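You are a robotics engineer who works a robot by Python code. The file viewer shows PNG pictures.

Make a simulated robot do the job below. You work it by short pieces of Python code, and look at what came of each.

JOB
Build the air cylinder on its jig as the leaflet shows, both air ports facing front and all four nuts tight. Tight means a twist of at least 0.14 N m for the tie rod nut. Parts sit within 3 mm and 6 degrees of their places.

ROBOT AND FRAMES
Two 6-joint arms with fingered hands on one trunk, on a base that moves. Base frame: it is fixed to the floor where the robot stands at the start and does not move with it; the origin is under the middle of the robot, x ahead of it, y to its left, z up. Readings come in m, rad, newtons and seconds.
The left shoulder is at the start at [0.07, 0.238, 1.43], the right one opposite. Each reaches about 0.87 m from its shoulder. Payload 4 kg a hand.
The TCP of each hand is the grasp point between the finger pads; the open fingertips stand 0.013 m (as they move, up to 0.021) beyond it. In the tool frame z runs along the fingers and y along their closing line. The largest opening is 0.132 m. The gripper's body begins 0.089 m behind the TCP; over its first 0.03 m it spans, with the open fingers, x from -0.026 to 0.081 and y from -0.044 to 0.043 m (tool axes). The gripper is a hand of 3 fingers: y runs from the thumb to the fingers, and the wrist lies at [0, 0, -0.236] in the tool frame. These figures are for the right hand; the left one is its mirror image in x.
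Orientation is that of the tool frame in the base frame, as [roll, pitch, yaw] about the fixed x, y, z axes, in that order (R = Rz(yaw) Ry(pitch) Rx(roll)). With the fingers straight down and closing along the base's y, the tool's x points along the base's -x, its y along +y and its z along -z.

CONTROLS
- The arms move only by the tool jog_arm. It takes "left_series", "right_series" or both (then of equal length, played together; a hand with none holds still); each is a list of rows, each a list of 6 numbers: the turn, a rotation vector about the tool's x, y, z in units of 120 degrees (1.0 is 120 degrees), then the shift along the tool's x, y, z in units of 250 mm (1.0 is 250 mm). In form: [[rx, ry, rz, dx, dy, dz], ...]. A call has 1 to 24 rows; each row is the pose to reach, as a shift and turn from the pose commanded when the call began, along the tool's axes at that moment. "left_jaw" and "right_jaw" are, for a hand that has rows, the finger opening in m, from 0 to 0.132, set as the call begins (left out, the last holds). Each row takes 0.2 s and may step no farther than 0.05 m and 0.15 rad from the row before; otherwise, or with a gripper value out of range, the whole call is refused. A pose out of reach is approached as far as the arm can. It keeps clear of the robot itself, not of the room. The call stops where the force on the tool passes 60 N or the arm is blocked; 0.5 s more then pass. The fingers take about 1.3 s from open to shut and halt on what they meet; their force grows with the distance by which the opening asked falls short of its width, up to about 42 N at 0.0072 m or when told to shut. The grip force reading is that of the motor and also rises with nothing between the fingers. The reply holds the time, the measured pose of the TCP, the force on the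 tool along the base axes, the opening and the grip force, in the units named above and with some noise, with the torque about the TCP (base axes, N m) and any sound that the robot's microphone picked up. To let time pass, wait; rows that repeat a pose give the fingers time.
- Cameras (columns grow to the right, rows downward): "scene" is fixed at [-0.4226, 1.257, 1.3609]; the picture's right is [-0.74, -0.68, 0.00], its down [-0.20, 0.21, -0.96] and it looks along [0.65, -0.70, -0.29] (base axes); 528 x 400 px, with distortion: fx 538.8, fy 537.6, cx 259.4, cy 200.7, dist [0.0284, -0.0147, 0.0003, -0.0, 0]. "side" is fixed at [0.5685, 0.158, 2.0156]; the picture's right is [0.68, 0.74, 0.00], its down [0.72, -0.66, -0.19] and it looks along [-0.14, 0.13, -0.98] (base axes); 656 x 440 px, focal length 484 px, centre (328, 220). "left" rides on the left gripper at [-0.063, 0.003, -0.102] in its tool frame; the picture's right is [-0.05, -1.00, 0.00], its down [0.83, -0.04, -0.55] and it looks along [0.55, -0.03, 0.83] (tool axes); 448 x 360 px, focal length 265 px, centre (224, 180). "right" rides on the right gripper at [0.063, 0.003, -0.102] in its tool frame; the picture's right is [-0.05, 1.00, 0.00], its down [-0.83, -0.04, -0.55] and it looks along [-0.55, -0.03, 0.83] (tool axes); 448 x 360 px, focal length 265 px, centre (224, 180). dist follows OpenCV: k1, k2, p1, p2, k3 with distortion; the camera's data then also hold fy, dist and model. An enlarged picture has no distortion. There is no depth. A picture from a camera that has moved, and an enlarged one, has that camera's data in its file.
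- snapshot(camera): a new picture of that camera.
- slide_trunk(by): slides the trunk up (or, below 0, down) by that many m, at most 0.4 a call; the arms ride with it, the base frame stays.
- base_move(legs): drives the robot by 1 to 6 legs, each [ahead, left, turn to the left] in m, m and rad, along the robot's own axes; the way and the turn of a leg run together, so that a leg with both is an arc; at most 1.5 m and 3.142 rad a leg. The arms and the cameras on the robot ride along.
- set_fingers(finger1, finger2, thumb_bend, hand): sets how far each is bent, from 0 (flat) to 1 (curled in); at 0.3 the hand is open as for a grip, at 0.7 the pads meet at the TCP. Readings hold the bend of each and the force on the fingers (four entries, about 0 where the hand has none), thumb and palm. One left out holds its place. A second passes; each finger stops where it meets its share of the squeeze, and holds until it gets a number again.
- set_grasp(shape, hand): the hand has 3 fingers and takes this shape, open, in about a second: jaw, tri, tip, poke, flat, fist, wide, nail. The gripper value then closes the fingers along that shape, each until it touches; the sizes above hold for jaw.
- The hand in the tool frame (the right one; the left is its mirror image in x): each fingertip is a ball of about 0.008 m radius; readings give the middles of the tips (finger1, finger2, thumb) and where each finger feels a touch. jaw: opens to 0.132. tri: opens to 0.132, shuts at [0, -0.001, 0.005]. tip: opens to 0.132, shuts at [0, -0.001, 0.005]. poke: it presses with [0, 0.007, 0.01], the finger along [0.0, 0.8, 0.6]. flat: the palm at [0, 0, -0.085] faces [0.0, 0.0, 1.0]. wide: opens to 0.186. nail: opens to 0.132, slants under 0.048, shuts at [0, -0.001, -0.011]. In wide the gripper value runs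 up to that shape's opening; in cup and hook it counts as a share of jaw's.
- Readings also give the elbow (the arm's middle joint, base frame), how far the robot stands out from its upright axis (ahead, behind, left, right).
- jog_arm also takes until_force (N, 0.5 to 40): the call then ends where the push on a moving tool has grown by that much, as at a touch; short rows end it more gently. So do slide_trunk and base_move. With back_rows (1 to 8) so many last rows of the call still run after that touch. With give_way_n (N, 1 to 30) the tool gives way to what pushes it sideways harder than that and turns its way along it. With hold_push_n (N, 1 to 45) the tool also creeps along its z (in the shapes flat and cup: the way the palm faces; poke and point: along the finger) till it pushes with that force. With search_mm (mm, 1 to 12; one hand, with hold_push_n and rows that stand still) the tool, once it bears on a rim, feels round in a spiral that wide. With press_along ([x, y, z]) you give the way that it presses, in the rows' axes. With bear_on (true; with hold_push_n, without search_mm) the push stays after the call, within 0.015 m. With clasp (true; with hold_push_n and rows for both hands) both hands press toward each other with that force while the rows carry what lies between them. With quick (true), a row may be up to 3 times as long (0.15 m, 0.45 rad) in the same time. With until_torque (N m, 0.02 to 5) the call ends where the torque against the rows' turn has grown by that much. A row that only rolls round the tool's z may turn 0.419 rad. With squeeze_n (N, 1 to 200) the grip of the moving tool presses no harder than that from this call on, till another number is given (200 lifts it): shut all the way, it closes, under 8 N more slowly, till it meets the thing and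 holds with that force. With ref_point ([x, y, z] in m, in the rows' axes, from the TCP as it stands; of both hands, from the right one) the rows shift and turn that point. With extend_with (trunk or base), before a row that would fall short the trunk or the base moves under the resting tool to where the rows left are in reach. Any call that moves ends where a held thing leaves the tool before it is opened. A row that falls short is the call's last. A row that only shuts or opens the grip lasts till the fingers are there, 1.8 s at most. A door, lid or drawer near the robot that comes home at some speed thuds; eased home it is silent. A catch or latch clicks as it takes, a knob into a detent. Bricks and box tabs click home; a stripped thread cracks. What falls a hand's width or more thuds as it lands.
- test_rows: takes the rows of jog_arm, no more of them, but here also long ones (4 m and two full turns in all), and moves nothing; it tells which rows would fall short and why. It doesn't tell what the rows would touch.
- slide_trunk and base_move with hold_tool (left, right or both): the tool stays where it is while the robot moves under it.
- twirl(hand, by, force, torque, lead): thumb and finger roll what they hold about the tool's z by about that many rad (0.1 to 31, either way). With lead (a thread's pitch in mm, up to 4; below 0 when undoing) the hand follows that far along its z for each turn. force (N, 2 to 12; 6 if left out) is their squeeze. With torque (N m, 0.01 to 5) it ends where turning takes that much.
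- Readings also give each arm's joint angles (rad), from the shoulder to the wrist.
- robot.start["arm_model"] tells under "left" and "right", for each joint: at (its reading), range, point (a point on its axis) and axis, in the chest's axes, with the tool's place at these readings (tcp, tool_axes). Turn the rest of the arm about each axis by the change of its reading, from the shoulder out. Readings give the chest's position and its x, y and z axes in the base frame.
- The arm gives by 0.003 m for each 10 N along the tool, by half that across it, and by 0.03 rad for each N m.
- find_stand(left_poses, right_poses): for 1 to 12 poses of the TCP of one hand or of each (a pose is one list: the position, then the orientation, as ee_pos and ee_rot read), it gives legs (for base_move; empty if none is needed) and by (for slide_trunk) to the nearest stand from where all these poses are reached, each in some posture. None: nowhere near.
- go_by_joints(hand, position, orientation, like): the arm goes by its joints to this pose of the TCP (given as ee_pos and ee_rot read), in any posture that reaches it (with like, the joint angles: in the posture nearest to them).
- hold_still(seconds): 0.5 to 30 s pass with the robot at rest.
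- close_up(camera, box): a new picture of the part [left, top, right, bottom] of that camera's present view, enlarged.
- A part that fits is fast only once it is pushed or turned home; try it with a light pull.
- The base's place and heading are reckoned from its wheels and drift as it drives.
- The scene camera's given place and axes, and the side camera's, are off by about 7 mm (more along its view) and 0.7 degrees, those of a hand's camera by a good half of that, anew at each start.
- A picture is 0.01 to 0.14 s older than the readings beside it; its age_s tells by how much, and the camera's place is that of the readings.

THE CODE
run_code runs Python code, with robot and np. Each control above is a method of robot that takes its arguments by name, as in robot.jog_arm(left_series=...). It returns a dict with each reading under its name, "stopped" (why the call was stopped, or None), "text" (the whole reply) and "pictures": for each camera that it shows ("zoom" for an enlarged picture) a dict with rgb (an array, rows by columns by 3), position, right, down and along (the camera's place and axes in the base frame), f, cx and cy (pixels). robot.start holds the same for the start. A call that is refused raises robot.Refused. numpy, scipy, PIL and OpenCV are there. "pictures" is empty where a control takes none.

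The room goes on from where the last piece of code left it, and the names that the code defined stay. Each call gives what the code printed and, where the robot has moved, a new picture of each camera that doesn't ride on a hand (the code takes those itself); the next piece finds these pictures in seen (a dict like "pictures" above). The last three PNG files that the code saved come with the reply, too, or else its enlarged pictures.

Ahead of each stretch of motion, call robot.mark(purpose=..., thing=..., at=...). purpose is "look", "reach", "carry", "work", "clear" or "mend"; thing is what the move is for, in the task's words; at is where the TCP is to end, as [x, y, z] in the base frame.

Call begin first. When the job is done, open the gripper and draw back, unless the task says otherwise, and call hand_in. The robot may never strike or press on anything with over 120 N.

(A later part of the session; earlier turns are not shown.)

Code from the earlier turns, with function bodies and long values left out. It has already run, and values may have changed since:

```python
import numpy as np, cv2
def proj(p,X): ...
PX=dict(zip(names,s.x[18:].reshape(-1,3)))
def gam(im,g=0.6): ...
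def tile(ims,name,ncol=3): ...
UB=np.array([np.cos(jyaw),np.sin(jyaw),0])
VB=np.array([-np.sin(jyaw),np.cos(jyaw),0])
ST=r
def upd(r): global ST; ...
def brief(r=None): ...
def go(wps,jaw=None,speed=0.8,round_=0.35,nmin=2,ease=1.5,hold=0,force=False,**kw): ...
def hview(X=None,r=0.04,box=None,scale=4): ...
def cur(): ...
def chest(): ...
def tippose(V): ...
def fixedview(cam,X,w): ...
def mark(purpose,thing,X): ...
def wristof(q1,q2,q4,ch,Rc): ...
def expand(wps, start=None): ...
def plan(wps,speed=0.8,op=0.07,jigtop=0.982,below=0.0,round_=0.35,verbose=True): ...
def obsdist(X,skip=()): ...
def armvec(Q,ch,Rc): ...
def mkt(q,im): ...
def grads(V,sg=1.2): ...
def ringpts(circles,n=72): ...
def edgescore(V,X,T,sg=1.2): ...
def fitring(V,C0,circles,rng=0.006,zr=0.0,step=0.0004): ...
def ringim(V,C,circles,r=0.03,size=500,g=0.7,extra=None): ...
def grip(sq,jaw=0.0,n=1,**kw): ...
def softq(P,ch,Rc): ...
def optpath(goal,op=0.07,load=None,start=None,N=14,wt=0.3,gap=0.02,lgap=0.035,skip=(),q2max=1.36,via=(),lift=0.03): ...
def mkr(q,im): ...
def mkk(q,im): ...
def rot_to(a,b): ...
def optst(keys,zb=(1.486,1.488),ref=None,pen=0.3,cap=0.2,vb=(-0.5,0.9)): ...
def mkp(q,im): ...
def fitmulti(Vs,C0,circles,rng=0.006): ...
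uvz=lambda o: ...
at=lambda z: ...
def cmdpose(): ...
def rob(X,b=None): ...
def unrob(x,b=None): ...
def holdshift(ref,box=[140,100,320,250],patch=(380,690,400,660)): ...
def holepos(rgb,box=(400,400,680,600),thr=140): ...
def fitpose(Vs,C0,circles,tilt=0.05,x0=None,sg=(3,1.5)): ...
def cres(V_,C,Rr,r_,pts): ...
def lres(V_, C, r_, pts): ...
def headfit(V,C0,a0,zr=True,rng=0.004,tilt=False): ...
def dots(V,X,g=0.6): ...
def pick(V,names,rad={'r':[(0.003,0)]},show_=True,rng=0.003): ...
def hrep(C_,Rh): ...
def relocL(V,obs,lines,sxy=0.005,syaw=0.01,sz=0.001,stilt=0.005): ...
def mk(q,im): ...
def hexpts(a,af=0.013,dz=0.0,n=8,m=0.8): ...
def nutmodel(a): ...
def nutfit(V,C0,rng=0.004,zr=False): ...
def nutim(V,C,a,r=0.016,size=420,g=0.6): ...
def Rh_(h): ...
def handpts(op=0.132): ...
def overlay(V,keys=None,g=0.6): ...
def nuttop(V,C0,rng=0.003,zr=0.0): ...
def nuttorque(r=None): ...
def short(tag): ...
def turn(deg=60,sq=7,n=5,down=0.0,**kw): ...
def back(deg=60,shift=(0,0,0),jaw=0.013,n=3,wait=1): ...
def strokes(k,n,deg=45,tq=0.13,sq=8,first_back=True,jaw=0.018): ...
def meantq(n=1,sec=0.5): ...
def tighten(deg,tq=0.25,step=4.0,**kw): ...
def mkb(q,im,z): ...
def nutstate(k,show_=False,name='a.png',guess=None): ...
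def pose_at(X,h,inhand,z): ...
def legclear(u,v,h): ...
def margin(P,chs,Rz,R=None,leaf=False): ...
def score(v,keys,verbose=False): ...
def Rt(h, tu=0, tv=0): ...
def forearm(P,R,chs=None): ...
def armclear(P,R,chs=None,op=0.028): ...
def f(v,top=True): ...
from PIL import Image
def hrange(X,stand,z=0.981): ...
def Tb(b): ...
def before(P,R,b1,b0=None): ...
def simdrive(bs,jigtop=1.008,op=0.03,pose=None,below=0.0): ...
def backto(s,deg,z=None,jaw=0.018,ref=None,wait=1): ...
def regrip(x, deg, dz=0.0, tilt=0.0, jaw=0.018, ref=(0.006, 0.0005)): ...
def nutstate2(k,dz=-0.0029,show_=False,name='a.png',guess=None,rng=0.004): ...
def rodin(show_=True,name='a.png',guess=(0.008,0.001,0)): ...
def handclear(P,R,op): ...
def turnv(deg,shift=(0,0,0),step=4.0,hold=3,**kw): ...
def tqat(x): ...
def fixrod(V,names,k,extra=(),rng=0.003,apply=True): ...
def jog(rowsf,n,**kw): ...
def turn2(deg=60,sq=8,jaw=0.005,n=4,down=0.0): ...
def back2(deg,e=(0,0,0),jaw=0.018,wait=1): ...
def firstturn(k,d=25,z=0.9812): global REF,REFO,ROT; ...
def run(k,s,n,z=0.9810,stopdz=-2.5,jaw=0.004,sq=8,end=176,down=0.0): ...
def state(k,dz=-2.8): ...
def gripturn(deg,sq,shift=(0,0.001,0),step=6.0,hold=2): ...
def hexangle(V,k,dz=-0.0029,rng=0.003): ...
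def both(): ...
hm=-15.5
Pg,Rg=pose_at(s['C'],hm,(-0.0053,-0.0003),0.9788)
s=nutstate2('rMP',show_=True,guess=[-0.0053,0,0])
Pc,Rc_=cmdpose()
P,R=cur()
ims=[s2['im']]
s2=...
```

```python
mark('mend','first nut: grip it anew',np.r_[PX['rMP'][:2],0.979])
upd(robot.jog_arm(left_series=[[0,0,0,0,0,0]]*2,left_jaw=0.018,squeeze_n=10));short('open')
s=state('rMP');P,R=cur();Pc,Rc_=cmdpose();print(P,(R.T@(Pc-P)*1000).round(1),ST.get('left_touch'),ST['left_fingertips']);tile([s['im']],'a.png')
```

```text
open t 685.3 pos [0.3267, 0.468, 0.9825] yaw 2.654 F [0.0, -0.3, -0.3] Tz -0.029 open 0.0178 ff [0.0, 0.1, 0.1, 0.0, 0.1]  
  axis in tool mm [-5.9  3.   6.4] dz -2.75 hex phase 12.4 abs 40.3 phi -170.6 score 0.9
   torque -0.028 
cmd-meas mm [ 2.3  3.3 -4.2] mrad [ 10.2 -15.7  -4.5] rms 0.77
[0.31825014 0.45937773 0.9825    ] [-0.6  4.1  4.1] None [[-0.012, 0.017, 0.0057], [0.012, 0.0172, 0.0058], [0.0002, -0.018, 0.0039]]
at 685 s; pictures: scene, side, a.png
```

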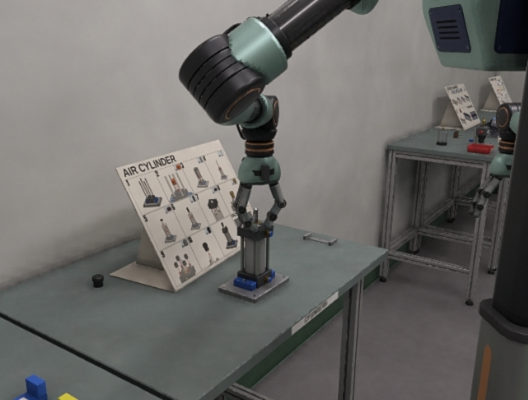

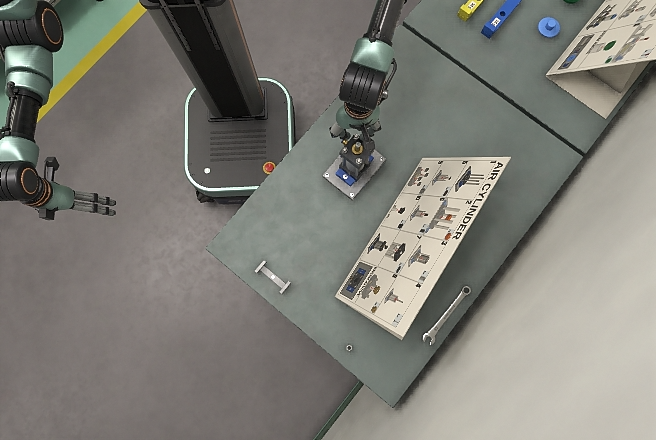

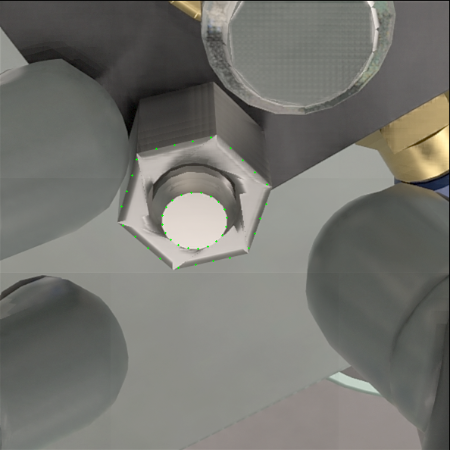

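```python
back2(13,(0,-0.0005,0.0005),wait=0)
s=state('rMP');P,R=cur();Pc,Rc_=cmdpose();print(P,(R.T@(Pc-P)*1000).round(1),ST.get('left_touch'),ST['left_fingertips']);tile([s['im']],'a.png')
```

```text
back t 686.1 pos [0.3277, 0.4702, 0.9789] yaw 2.875 F [-2.9, 0.7, 0.3] Tz 0.0 open 0.0184 ff [0.0, 0.0, 0.0, 0.1, 0.6]  
  axis in tool mm [-5.3 -1.5  2.9] dz -2.83 hex phase 5.0 abs 45.6 phi -157.9 score 0.75
   torque 0.005 
cmd-meas mm [ 0.9 -0.4 -1.1] mrad [ 2.9 -3.6  0.6] rms 0.79
[0.31921601 0.46159293 0.9789    ] [-0.9 -0.2  1.1] [None, None, [-0.0047, -0.0199, 0.0142]] [[-0.012, 0.017, 0.0057], [0.012, 0.0172, 0.0058], [0.0002, -0.018, 0.0039]]
at 686 s; pictures: scene, side, a.png
```

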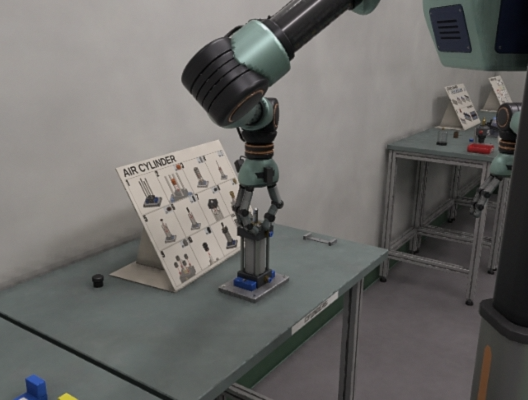

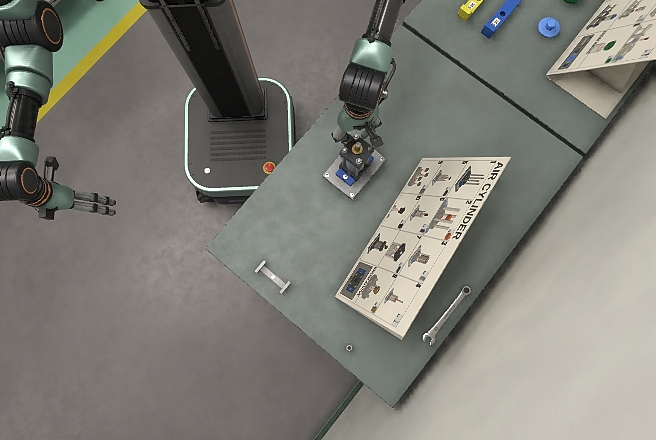

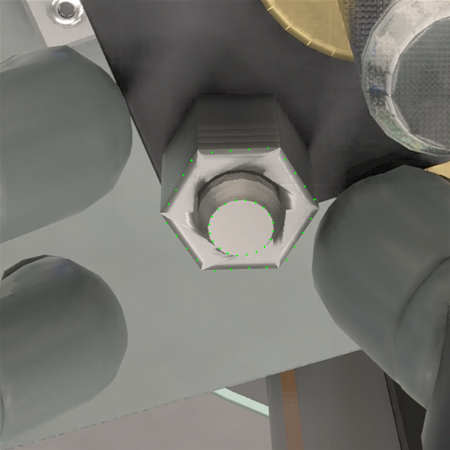

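```python
def hexdir(V,C,z=0.9779,r0=0.0052,r1=0.0078,show_=False):
    g=np.arange(-0.009,0.009,0.00005);U_,W_=np.meshgrid(g,g)
    X=np.r_[C[:2],z]+U_[...,None]*UB+W_[...,None]*VB;c=proj(V,X.reshape(-1,3)).reshape(*U_.shape,2).astype(np.float32)
    im=cv2.remap(V['rgb'],c[...,0]-0.5,c[...,1]-0.5,cv2.INTER_CUBIC);G=cv2.GaussianBlur(np.sqrt(im.astype(np.float32).mean(2)),(0,0),2.0)
    gx,gy=cv2.Sobel(G,cv2.CV_32F,1,0),cv2.Sobel(G,cv2.CV_32F,0,1);th=np.arctan2(gy,gx);w=np.minimum(np.hypot(gx,gy),np.percentile(np.hypot(gx,gy),95))**2
    r=np.hypot(U_,W_);rad=np.abs(np.cos(th-np.arctan2(W_,U_)))>0.85;m=(r>r0)&(r<r1)&rad
    a=np.angle((w*np.exp(6j*th))[m].sum())/6
    for it in range(4):
        d=(th-a+np.pi/6)%(np.pi/3)-np.pi/6;nn=np.round((np.arctan2(W_,U_)-a)/(np.pi/3))*np.pi/3+a;dist=U_*np.cos(nn)+W_*np.sin(nn)
        mm=m&(np.abs(d)<np.radians(9))&(dist>0.0054)&(dist<0.0069);a+=(w*d)[mm].sum()/w[mm].sum()
    return np.degrees(a)%60,im[::-1]
def ang(k,C=None):
    V=hview(PX[k] if C is None else C,0.016,scale=6)
    C2,sc=fitring(V,np.r_[(PX[k] if C is None else C)[:2],0.981],[(0.003,0)],rng=0.003 if C is None else 0.0006,step=0.0003)
    a,im=hexdir(V,C2);print(k,'dir',round(a,1),'ring',round(sc,2));return a,im
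a1,im1=ang('rMP',s['C']);a2,im2=ang('rPM');a3,im3=ang('rMM');tile([im1,im2,im3],'a.png')
```

```text
rMP dir 42.0 ring 0.8
rPM dir 36.4 ring 0.86
rMM dir 3.8 ring 0.85
at 686 s; pictures: a.png
```

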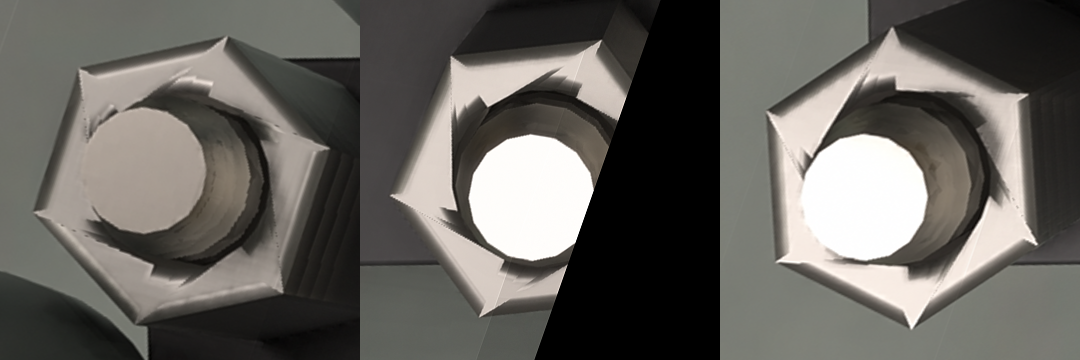

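```python
mark('work','first nut: tighten it',np.r_[PX['rMP'][:2],0.979])
def show_grip(k):
    s2=state(k);P,R=cur();print('   tips',ST['left_fingertips'],'z',[round(float((P+R@np.array(t))[2]),4) for t in ST['left_fingertips']],ST.get('left_touch'));return s2
upd(robot.jog_arm(left_series=[[0,0,0,0,0,0]],left_jaw=0.005,squeeze_n=6));short('soft')
s2=show_grip('rMP');ims=[s2['im']]
upd(robot.jog_arm(left_series=[[0,0,0,0,0,0]]*2,left_jaw=0.002,squeeze_n=22));short('firm')
s2=show_grip('rMP');ims.append(s2['im']);tile(ims,'a.png')
```

```text
soft t 687.2 pos [0.329, 0.4692, 0.9786] yaw 2.871 F [-1.2, -1.6, 0.1] Tz -0.01 open 0.0063 ff [0.9, 0.1, 0.0, 0.0, 3.2]  
  axis in tool mm [-3.7 -0.2  2.6] dz -2.9 hex phase 3.5 abs 43.8 phi -158.2 score 0.63
   torque -0.013 
   tips [[-0.0124, 0.0082, 0.0038], [0.0124, 0.0076, 0.0031], [0.0, -0.0101, 0.0033]] z [0.9748, 0.9754, 0.9754] [[-0.0094, 0.0047, 0.0055], None, [-0.0026, -0.0063, 0.0031]]
firm t 688.1 pos [0.3298, 0.4652, 0.9786] yaw 2.87 F [-1.5, -9.4, 0.2] Tz 0.022 open 0.0015 ff [11.9, 0.0, 0.0, 0.0, 17.2]  
  axis in tool mm [-3.   3.   2.6] dz -2.61 hex phase 2.4 abs 42.7 phi -158.2 score 0.41
   torque 0.002 
   tips [[-0.0122, 0.007, 0.005], [0.0115, -0.0054, -0.0014], [0.0, -0.0052, 0.0022]] z [0.9736, 0.98, 0.9765] [[-0.0085, 0.0063, 0.0104], None, [-0.0004, -0.0032, 0.002]]
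at 688 s; pictures: scene, side, a.png
```

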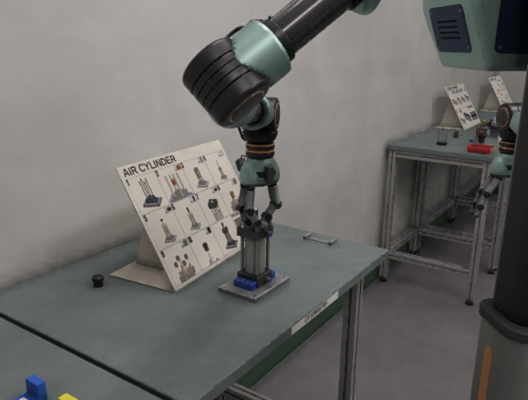

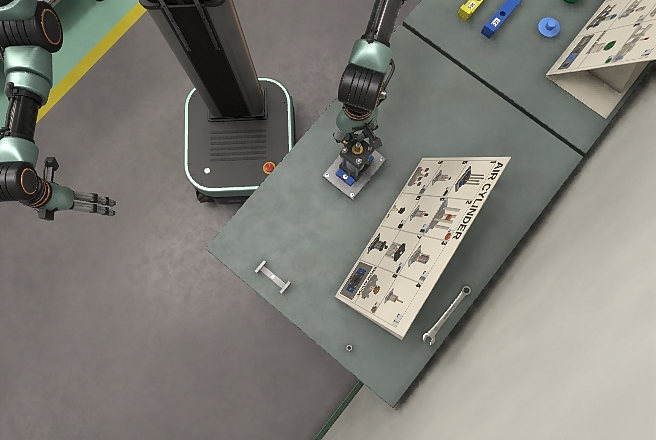

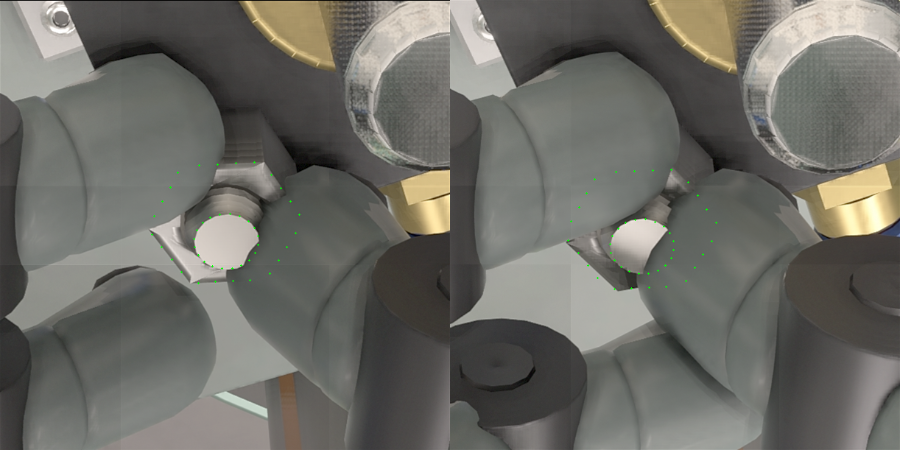

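```python
p1=fixedview('scene',np.r_[PX['rMP'][:2],0.982],16)
P,R=cur();im=gam(p1['rgb'],0.55);k_=1000/im.shape[0];im=cv2.resize(im,(1000,1000),interpolation=cv2.INTER_CUBIC)
for X_,col in [(P+R@np.array(t),(255,0,0)) for t in ST['left_fingertips']]+[(PX[k],(0,255,0)) for k in ('rMP','rMM','rPP','cMP','cMM','cPP')]:
    c=proj(p1,X_)*k_;cv2.circle(im,(int(c[0]),int(c[1])),5,col,-1)
Image.fromarray(im).save('a.png');brief()
```

```text
t 688.1 stop None pos [0.3298, 0.4652, 0.9786] rot [-3.132, 0.005, 2.87] F [-1.5, -9.4, 0.2] T [0.07, 0.03, -0.03] open 0.0015 grip 22.2
   ff [11.9, 0.0, 0.0, 0.0, 17.2, 0.0] tips [[-0.0122, 0.007, 0.005], [0.0115, -0.0054, -0.0014], [0.0, -0.0052, 0.0022]] q [-0.499, 0.906, 0.0, 2.025, 0.784, -1.363, 2.365] chest [-0.1564, 0.3524, 1.485]
   >> left joints allow a turn about the tool's z of: [5.236, -0.524]
at 688 s; pictures: a.png
```

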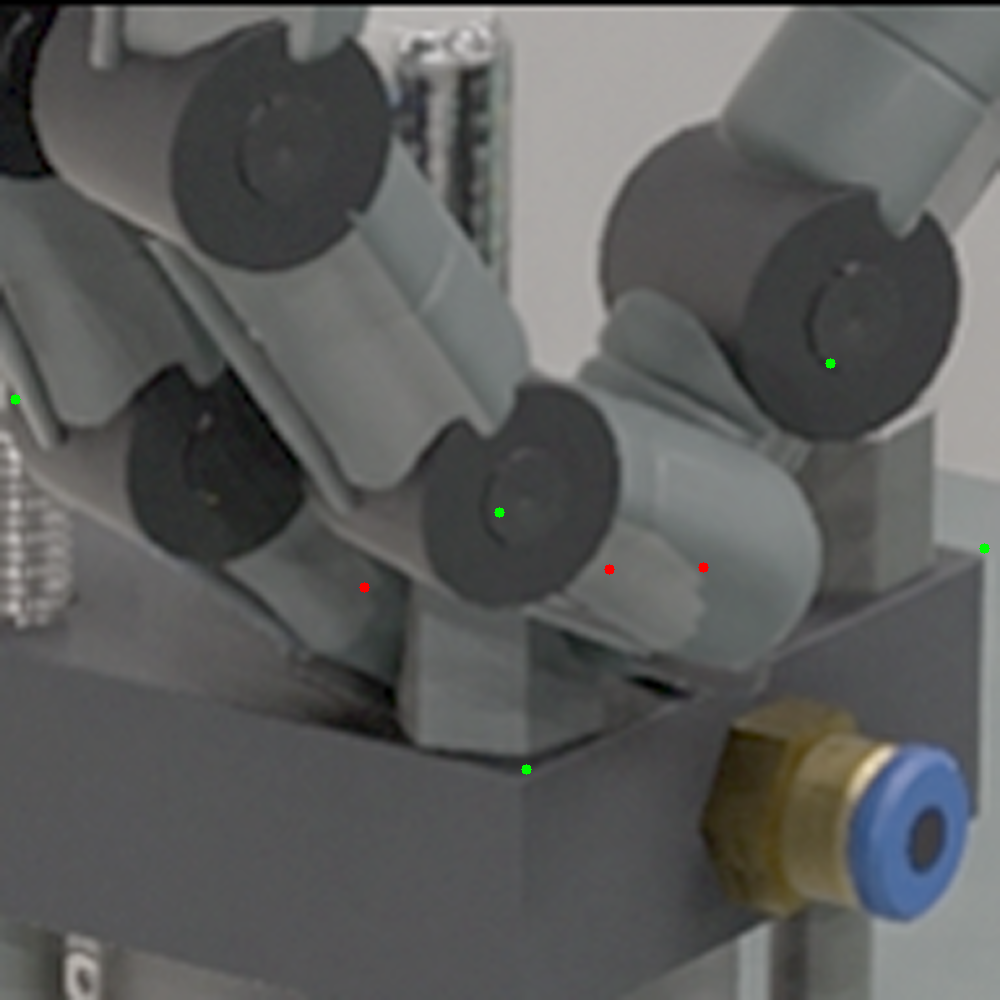

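```python
mark('mend','first nut: grip it anew',np.r_[PX['rMP'][:2],0.981])
upd(robot.jog_arm(left_series=[[0,0,0,0,0,0]],left_jaw=0.032,squeeze_n=8));short('open')
P,R=cur();Pc,Rc_=cmdpose();s=state('rMP');a1,im1=ang('rMP',s['C'])
xc=s['x'][:2]-(R.T@(Pc-P))[:2];print('nut from cmd',xc)
ROT=[-0.006,0.0003,0]
back2(8,(xc[0]+0.006,xc[1],-(0.9805-Pc[2])),jaw=0.032,wait=0)
s=state('rMP');print(cur()[0],ST.get('left_touch'));tile([s['im'],im1],'a.png')
```

```text
open t 689.9 pos [0.3298, 0.4659, 0.9782] yaw 2.87 F [0.7, -0.3, -0.6] Tz 0.011 open 0.0323 ff [0.0, 0.0, 0.1, 0.1, 0.1]  
cmd-meas mm [-1.4  3.9 -0.5] mrad [11.8  1.8  6. ] rms 0.85
  axis in tool mm [-3.3  2.3  2.2] dz -2.73 hex phase 12.9 abs 53.2 phi -158.2 score 0.83
   torque 0.012 
rMP dir 53.3 ring 0.82
nut from cmd [-0.00570237 -0.00118122]
 back t 690.7 pos [0.3283, 0.4679, 0.9801] yaw 3.015 F [1.3, -0.8, -0.5] Tz 0.003 open 0.032 ff [0.0, 0.0, 0.0, 0.1, 0.0]  
  axis in tool mm [-4.9  0.8  4.1] dz -2.78 hex phase 4.4 abs 53.0 phi -149.9 score 0.83
   torque 0.004 
[0.31985149 0.45930248 0.9801    ] None
at 691 s; pictures: scene, side, a.png
```

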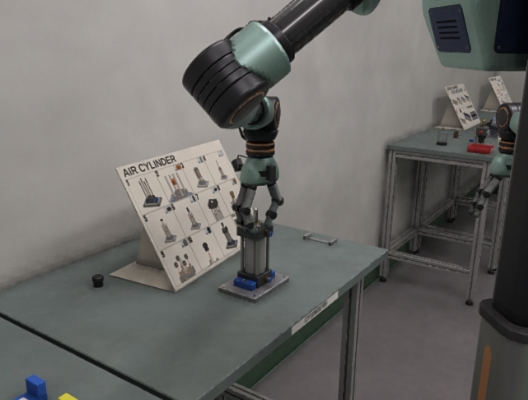

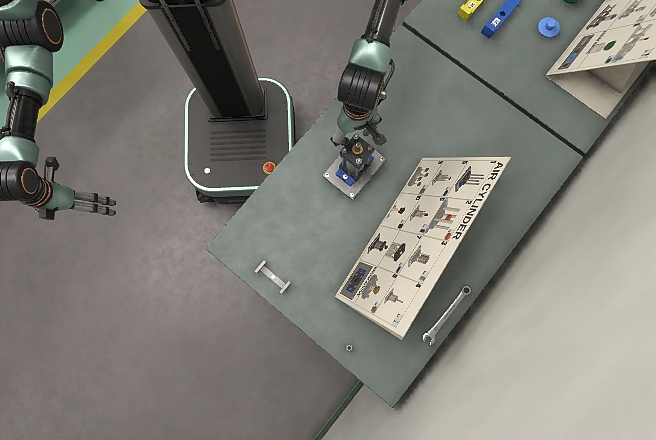

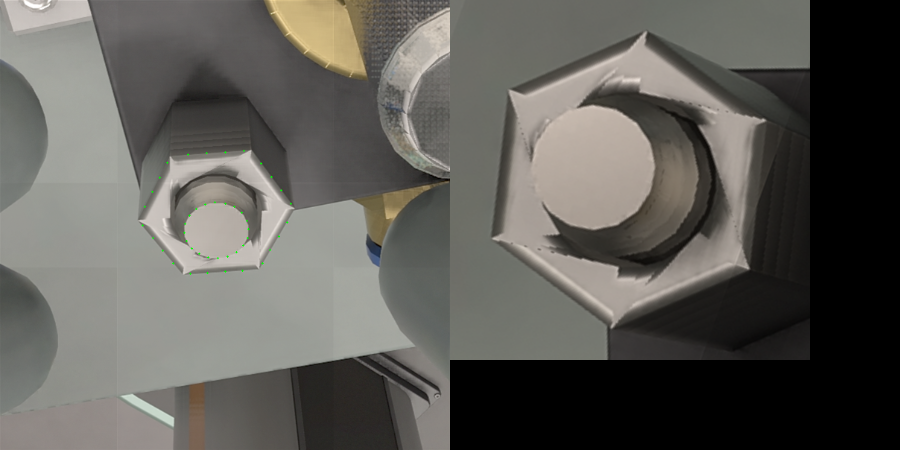

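```python
upd(robot.jog_arm(left_series=[[0,0,0,0,0,0]]*3,left_jaw=0.004,squeeze_n=7));short('soft')
s2=show_grip('rMP');ims=[s2['im']];print(ST['left_grasp_force'],ST['left_bend'])
upd(robot.hold_still(seconds=1));short('hold')
s2=show_grip('rMP');ims.append(s2['im']);tile(ims,'a.png');print(ST['left_grasp_force'],ST['left_bend'])
```

```text
soft t 692.5 pos [0.3283, 0.4676, 0.9798] yaw 3.012 F [0.0, -1.3, 0.7] Tz -0.003 open 0.0069 ff [3.5, 0.0, 0.0, 0.0, 5.2]  
  axis in tool mm [-4.9  1.2  3.8] dz -2.87 hex phase 4.5 abs 53.0 phi -150.1 score 0.71
   torque -0.003 
   tips [[-0.0118, 0.0117, 0.0049], [0.0122, 0.0055, 0.0025], [-0.0001, -0.0114, 0.004]] z [0.9749, 0.9773, 0.9758] [[-0.0089, 0.0061, 0.0046], None, [-0.0032, -0.0052, 0.0035]]
6.9 [0.68, 0.71, 0.68]
hold t 693.5 pos [0.3283, 0.4675, 0.9799] yaw 3.012 F [-0.8, -1.4, 0.1] Tz -0.012 open 0.007 ff [3.3, 0.1, 0.0, 0.0, 5.1]  
  axis in tool mm [-4.9  1.3  3.9] dz -2.93 hex phase 6.0 abs 54.4 phi -150.1 score 0.72
   torque -0.014 
   tips [[-0.0118, 0.0117, 0.0049], [0.0122, 0.0055, 0.0025], [-0.0001, -0.0114, 0.004]] z [0.975, 0.9774, 0.9759] [[-0.0088, 0.0056, 0.0049], None, [-0.003, -0.0048, 0.0041]]
7.6 [0.68, 0.71, 0.68]
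at 694 s; pictures: scene, side, a.png
```

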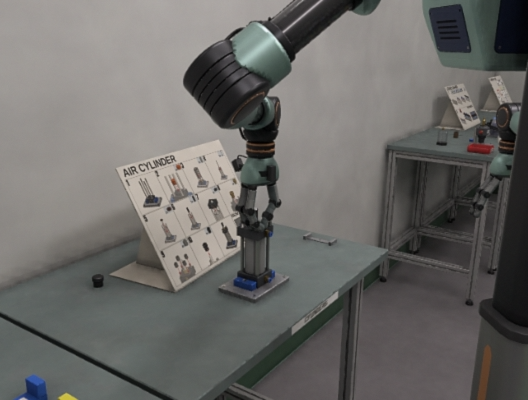

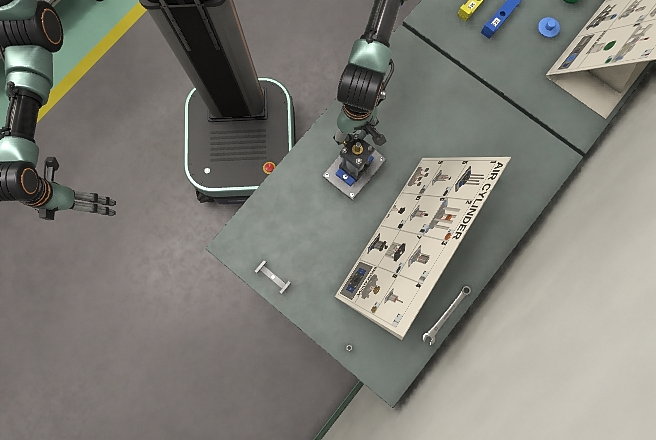

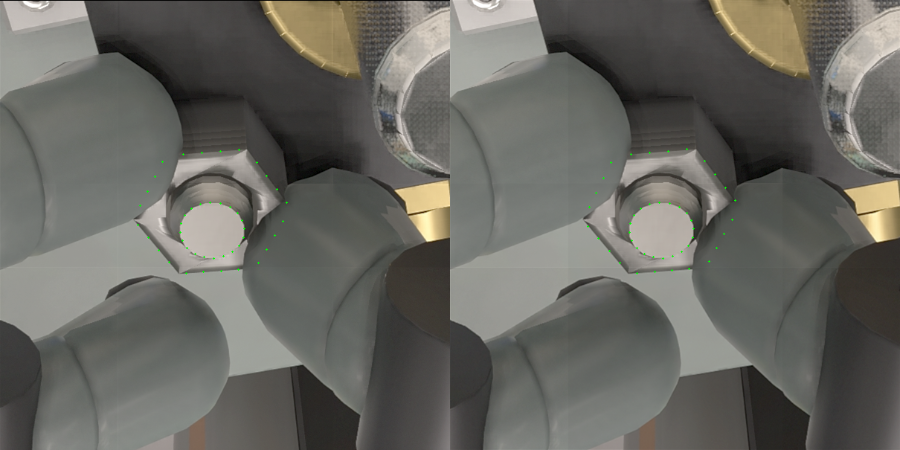

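```python
mark('work','first nut: tighten it',np.r_[PX['rMP'][:2],0.980])
turnv(18,shift=(0.0003,0.0012,-0.0002),step=4.5,hold=2,squeeze_n=20,left_jaw=0.002)
s2=show_grip('rMP');tile([s2['im']],'a.png')
```

```text
turnv t 694.8 pos [0.3294, 0.4686, 0.98] yaw 2.7 F [-0.7, -6.2, 0.8] Tz 0.102 open 0.0038 ff [10.5, 0.1, 0.0, 0.0, 16.3]  
  axis in tool mm [-6.3  1.6  4. ] dz -3.07 hex phase 11.1 abs 41.6 phi -168.0 score 0.75
   torque 0.11 
   tips [[-0.0118, 0.0117, 0.0049], [0.0116, -0.0024, 0.0007], [-0.0002, -0.0101, 0.0037]] z [0.975, 0.9793, 0.9764] [[-0.0097, 0.0077, 0.0066], None, [-0.0006, -0.0041, 0.0053]]
at 695 s; pictures: scene, side, a.png
```

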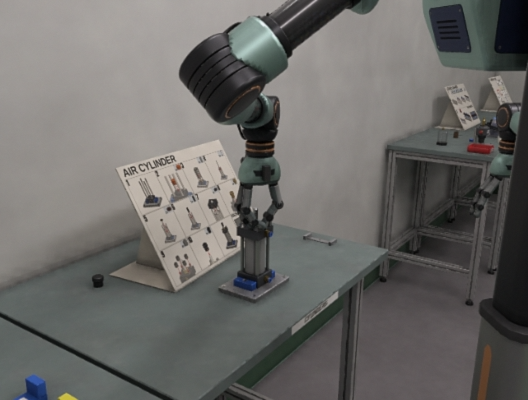

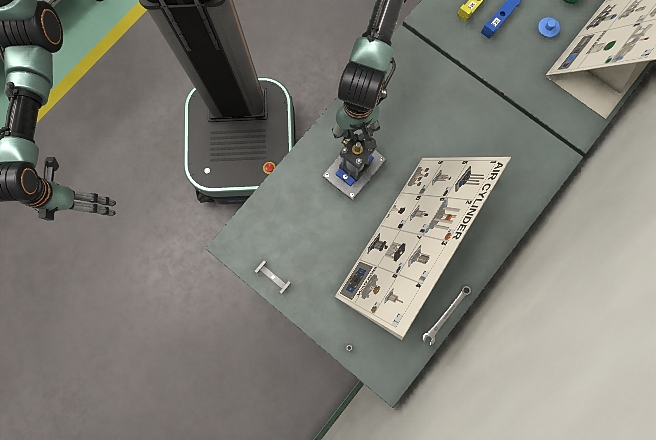

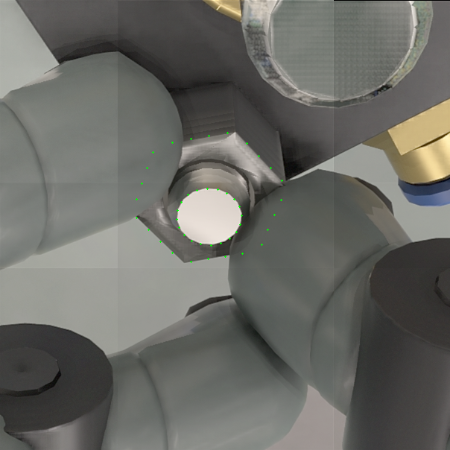

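```python
turnv(14,shift=(-0.0014,0.0012,0.0003),step=3.5,hold=2,squeeze_n=30,left_jaw=0.002)
s2=show_grip('rMP');tile([s2['im']],'a.png')
```

```text
turnv t 696.1 pos [0.3299, 0.4696, 0.9855] yaw 2.46 F [-0.8, -4.6, 8.7] Tz 0.062 open 0.0029 ff [15.4, 0.1, 0.0, 0.0, 32.0]  
  axis in tool mm [-9.2 -0.8  9.5] dz -3.04 hex phase 2.4 abs 19.2 phi 178.3 score 0.33
   torque 0.076 
   tips [[-0.0123, 0.0077, 0.0032], [0.0126, -0.0036, -0.0016], [0.0003, -0.0064, 0.0018]] z [0.9823, 0.9871, 0.9837] [[-0.0069, 0.0061, 0.0112], None, [-0.0007, -0.0061, 0.0081]]
at 696 s; pictures: scene, side, a.png
```

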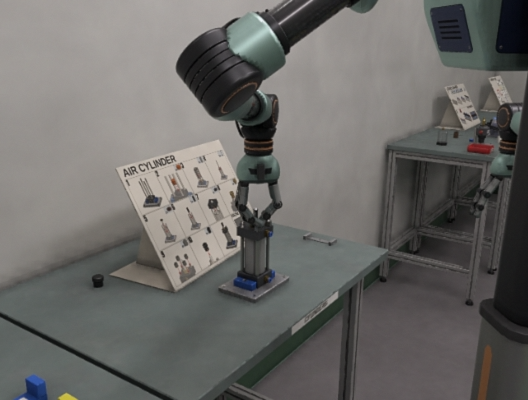

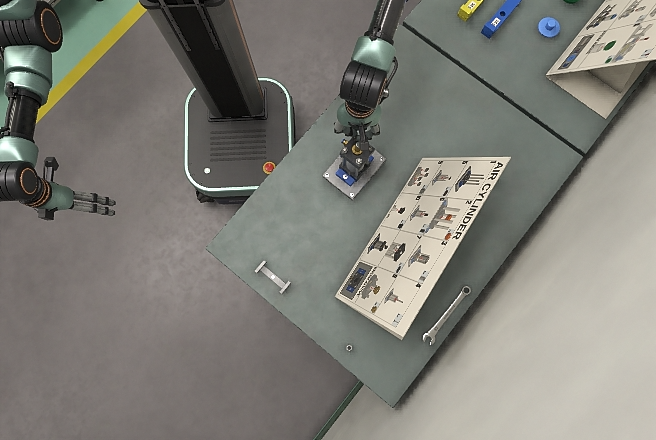

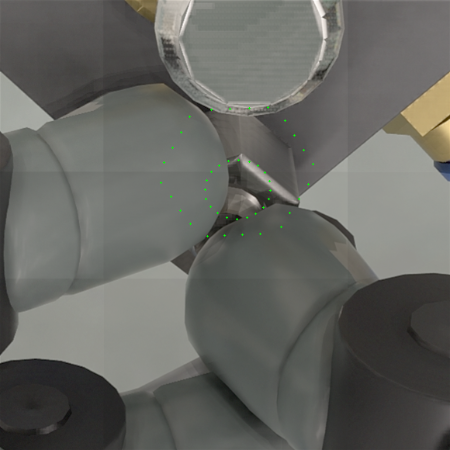

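```python
mark('mend','first nut: grip it anew',np.r_[PX['rMP'][:2],0.980])
upd(robot.jog_arm(left_series=[[0,0,0,0,0,-0.002/0.25]]*2,left_jaw=0.032,squeeze_n=8));short('open')
P,R=cur();Pc,Rc_=cmdpose();s=state('rMP');a1,im1=ang('rMP',s['C'])
xc=s['x'][:2]-(R.T@(Pc-P))[:2];print('nut from cmd',xc,Pc,P);tile([s['im'],im1],'a.png')
```

```text
open t 697.7 pos [0.3313, 0.4734, 0.9827] yaw 2.46 F [0.3, 1.0, 0.1] Tz -0.035 open 0.0315 ff [0.0, 0.0, 0.0, 0.0, 0.1]  
cmd-meas mm [-0.5 -0.8 -0.3] mrad [ 3.8 -1.1 -3. ] rms 0.73
  axis in tool mm [-4.8 -2.6  6.7] dz -2.76 hex phase 16.9 abs 33.7 phi 178.3 score 0.86
   torque -0.034 
rMP dir 35.4 ring 0.9
nut from cmd [-0.00472961 -0.00163734] [0.32222911 0.46400745 0.98243659] [0.3227661  0.46484821 0.9827    ]
at 698 s; pictures: scene, side, a.png
```

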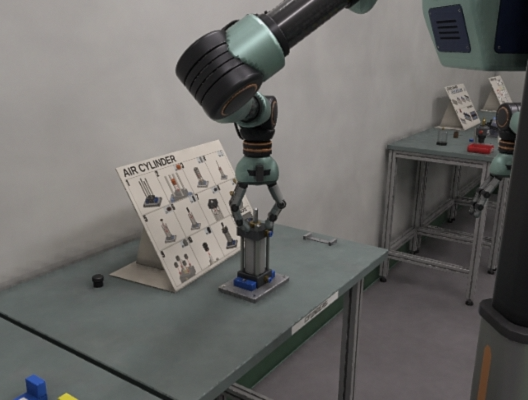

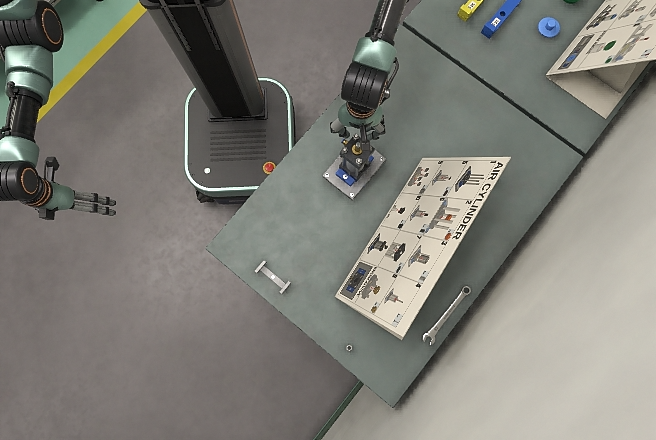

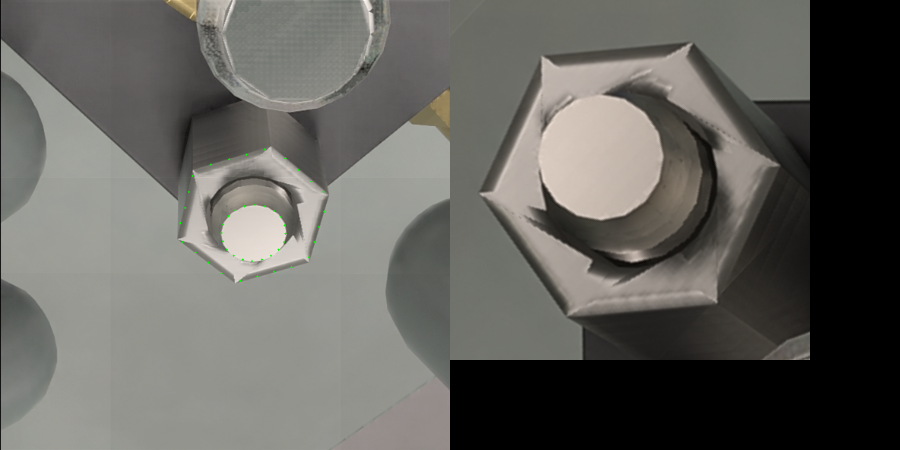

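```python
regrip(xc,18.5,dz=0.0018,tilt=-4,jaw=0.02,ref=(-0.0048,-0.0005))
s=state('rMP');ims=[s['im']];P,R=cur();Pc,Rc_=cmdpose();print(P,(R.T@(Pc-P)*1000).round(1),ST.get('left_touch'));tile(ims,'a.png')
```

```text
regrip t 699.4 pos [0.3294, 0.4702, 0.9806] yaw 2.78 F [0.3, 0.0, -0.5] Tz -0.031 open 0.02 ff [0.0, 0.0, 0.0, 0.0, 0.0]  
  axis in tool mm [-4.7 -0.9  4.6] dz -2.73 hex phase 0.1 abs 35.2 phi -163.4 score 0.88
   torque -0.031 
cmd-meas mm [-0.4 -0.8 -0.1] mrad [ 3.5  1.5 -0.7] rms 0.76
[0.3209158  0.46161921 0.9806    ] [ 0.1 -0.9  0.1] None
at 699 s; pictures: scene, side, a.png
```

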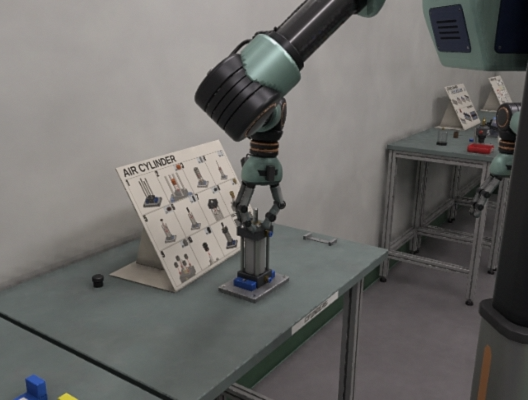

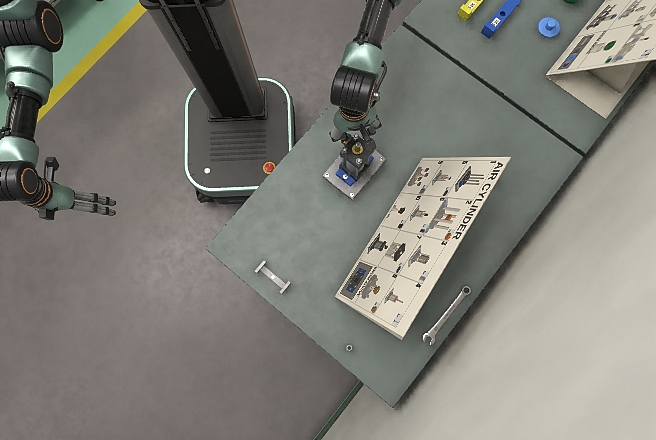

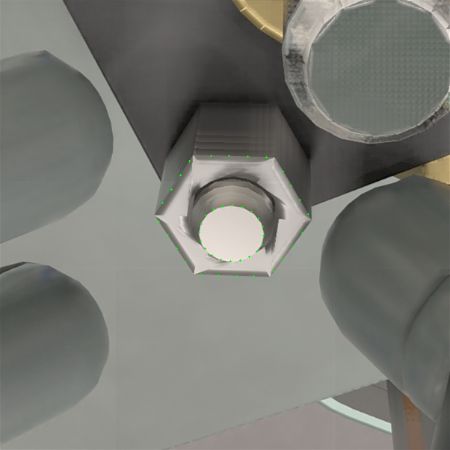

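```python
mark('work','first nut: tighten it',np.r_[PX['rMP'][:2],0.978])
def sink(d,**kw):
    P,R=cur();dn=R.T@[0,0,-1.0]
    upd(robot.jog_arm(left_series=[[0,0,0,0,0,0]]+[[0,0,0,*map(float,dn*d*t/0.25)] for t in (0.5,1,1,1)],**kw));short('sink')
sink(0.0025,left_jaw=0.004,squeeze_n=7)
s2=show_grip('rMP');tile([s2['im']],'a.png');P,R=cur();Pc,Rc_=cmdpose()
```

```text
sink t 701.5 pos [0.3284, 0.4695, 0.9787] yaw 2.779 F [-1.7, -1.3, -0.3] Tz 0.04 open 0.0069 ff [0.1, 0.1, 0.0, 0.1, 0.0]  
  axis in tool mm [-4.7  0.1  2.7] dz -2.88 hex phase 8.6 abs 43.6 phi -163.4 score 0.66
   torque 0.038 
   tips [[-0.0119, 0.008, 0.0037], [0.0123, 0.0069, 0.0041], [0.0002, -0.0086, 0.0017]] z [0.9755, 0.975, 0.9764] None
cmd-meas mm [ 0.8 -0.1 -0.9] mrad [6.  1.2 0.4] rms 0.81
at 701 s; pictures: scene, side, a.png
```

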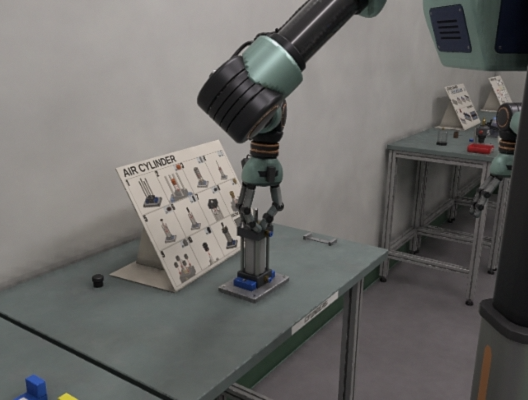

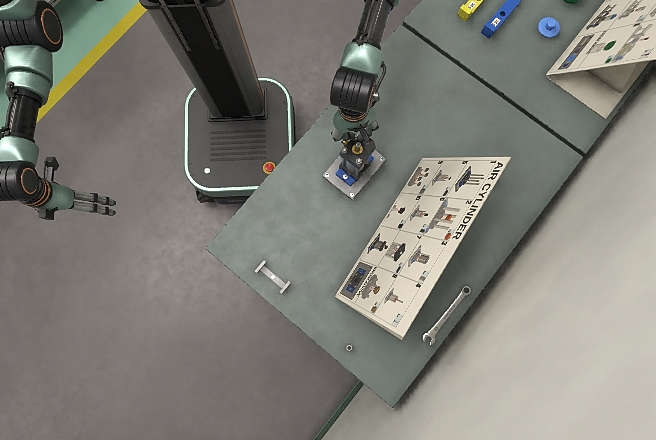

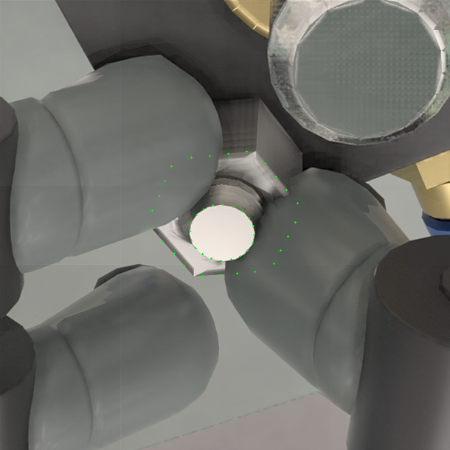

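```python
print(ST['text'])
for i in range(2):
    upd(robot.hold_still(seconds=0.5));print(ST['left_force'],ST['left_ft_torque'],ST['left_opening'],ST['left_grasp_force'],ST['left_finger forces'],ST['left_fingertips'],ST.get('left_touch'),ST['left_bend'])
V=hview(PX['rMP'],0.03,scale=6);Image.fromarray(gam(V['rgb'],0.6)).save('a.png')
```

```text
clock: 701.5
left_ee_pos: [0.3284, 0.4695, 0.9787]
left_ee_rot: [3.076, 0.001, 2.779]
left_force: [-1.7, -1.3, -0.3]
left_mean force: [-1.63, -0.92, 1.94]
left_ft_torque: [0.0, 0.0, 0.03]
left_opening: 0.0069
left_grasp_force: 6.9
left_shape: tip
left_bend: [0.7, 0.71, 0.68]
left_finger forces: [0.1, 0.1, 0.0, 0.1, 0.0, 0.0]
left_fingertips: [[-0.0119, 0.008, 0.0037], [0.0123, 0.0069, 0.0041], [0.0002, -0.0086, 0.0017]]
left_joint angles: [-0.454, 0.81, 0.0, 2.033, 0.661, -1.496, 2.25]
left_elbow: [0.1441, 0.7168, 1.273]
right_ee_pos: [0.019, -0.1072, 0.9497]
right_ee_rot: [-3.14, -0.001, 2.436]
right_force: [0.1, -1.3, 0.0]
right_mean force: [-0.04, -0.02, -0.05]
right_ft_torque: [0.03, -0.01, -0.01]
right_opening: 0.1318
right_grasp_force: 0.1
right_shape: jaw
right_bend: [0.3, 0.3, 0.3]
right_finger forces: [0.0, 0.0, 0.0, 0.0, 0.0, 0.0]
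right_fingertips: [[0.011, 0.0747, 0.0049], [-0.0119, 0.0747, 0.0054], [0.0005, -0.0749, 0.0034]]
right_joint angles: [0.052, -0.005, 0.0, 1.676, -0.007, -1.726, -1.573]
right_elbow: [-0.2231, 0.1019, 1.1673]
left joints allow a turn about the tool's z of: [5.236, -0.698]
trunk travel left (down, up): [-0.931, 0.009]
robot x, y, heading: [-0.1559, 0.3525, -0.705]
stands out: [0.471, 0.253, 0.547, 0.322]
chest position: [-0.1569, 0.3553, 1.4856]
chest axes: [[0.7611, -0.6487, -0.0011], [0.6487, 0.7611, -0.0002], [0.001, -0.0006, 1.0]]
[-2.0, -1.0, 0.1] [-0.03, 0.02, 0.01] 0.0055 7.1 [1.7, 0.0, 0.0, 0.0, 4.3, 0.0] [[-0.0119, 0.008, 0.0037], [0.0126, 0.0059, 0.0027], [-0.0002, -0.0093, 0.0033]] [[-0.0102, 0.0044, 0.0044], None, [-0.0009, -0.0046, 0.0024]] [0.7, 0.72, 0.68]
[-1.8, -1.9, 0.3] [0.01, -0.02, -0.01] 0.005 7.0 [1.9, 0.0, 0.0, 0.0, 4.3, 0.0] [[-0.012, 0.0084, 0.0048], [0.0122, 0.0052, 0.0032], [-0.0002, -0.0093, 0.0033]] [[-0.0104, 0.0044, 0.0046], None, [-0.0013, -0.0046, 0.0033]] [0.7, 0.72, 0.69]
at 702 s; pictures: scene, side, a.png
```

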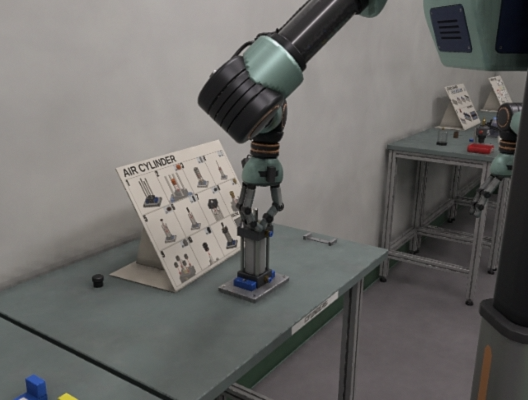

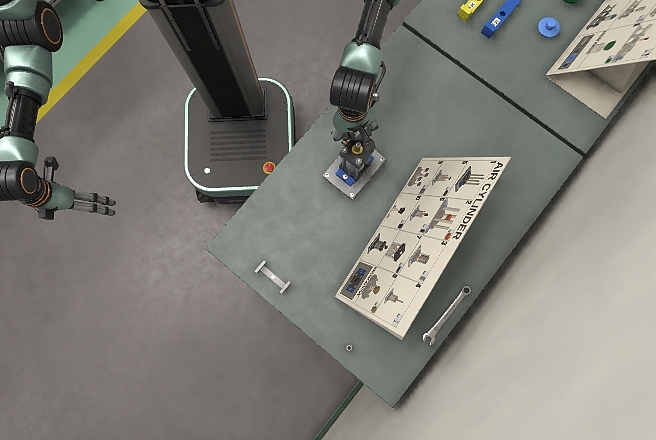

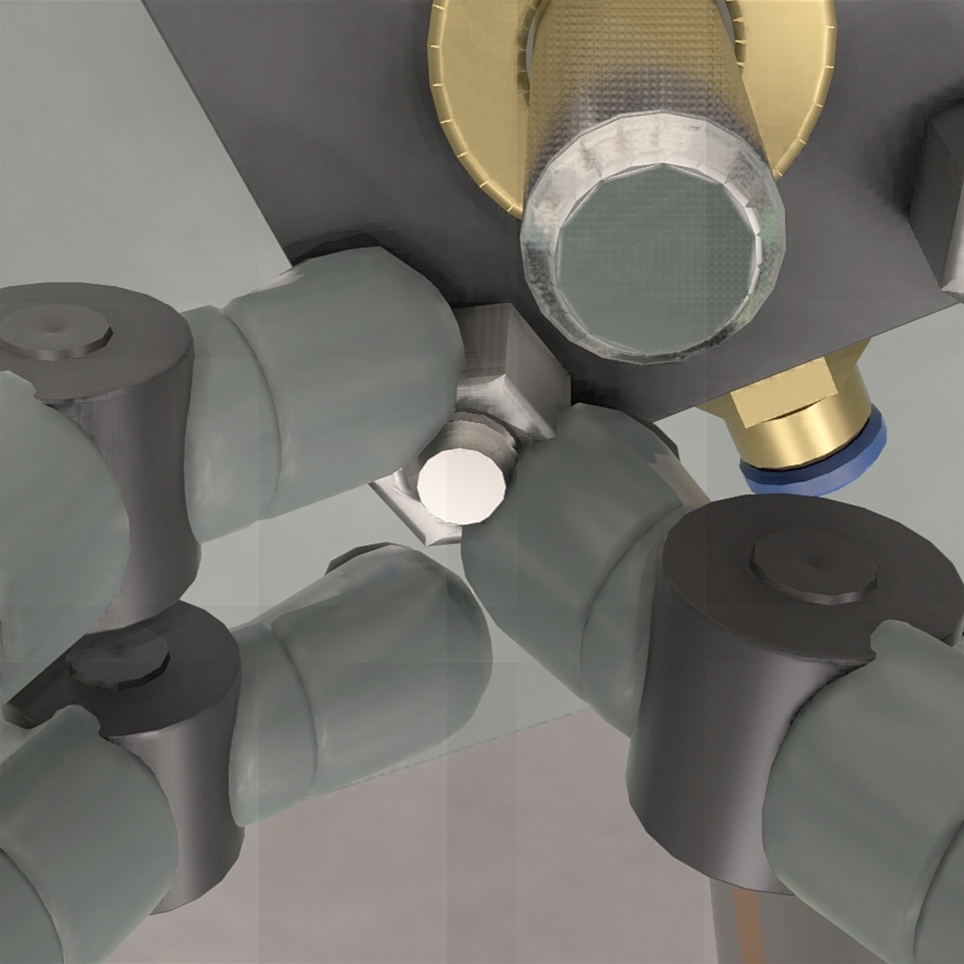

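```python
upd(robot.jog_arm(left_series=[[0,0,0,0,0,0]],left_jaw=0.021,squeeze_n=8));short('open')
s=state('rMP');a1,im1=ang('rMP',s['C']);tile([s['im'],im1],'a.png');print(ST['text'][-150:])
```

```text
open t 703.8 pos [0.3282, 0.4695, 0.9769] yaw 2.778 F [-0.1, -0.4, -0.8] Tz 0.012 open 0.0213 ff [0.0, 0.1, 0.1, 0.0, 0.1]  
  axis in tool mm [-5.2 -0.9  0.8] dz -2.86 hex phase 9.0 abs 44.0 phi -163.5 score 0.85
   torque 0.012 
rMP dir 44.1 ring 0.89
3, 0.548, 0.321]
chest position: [-0.1558, 0.3552, 1.4861]
chest axes: [[0.7611, -0.6486, -0.0013], [0.6486, 0.7611, -0.0007], [0.0015, -0.0003, 1.0]]
at 704 s; pictures: scene, side, a.png
```

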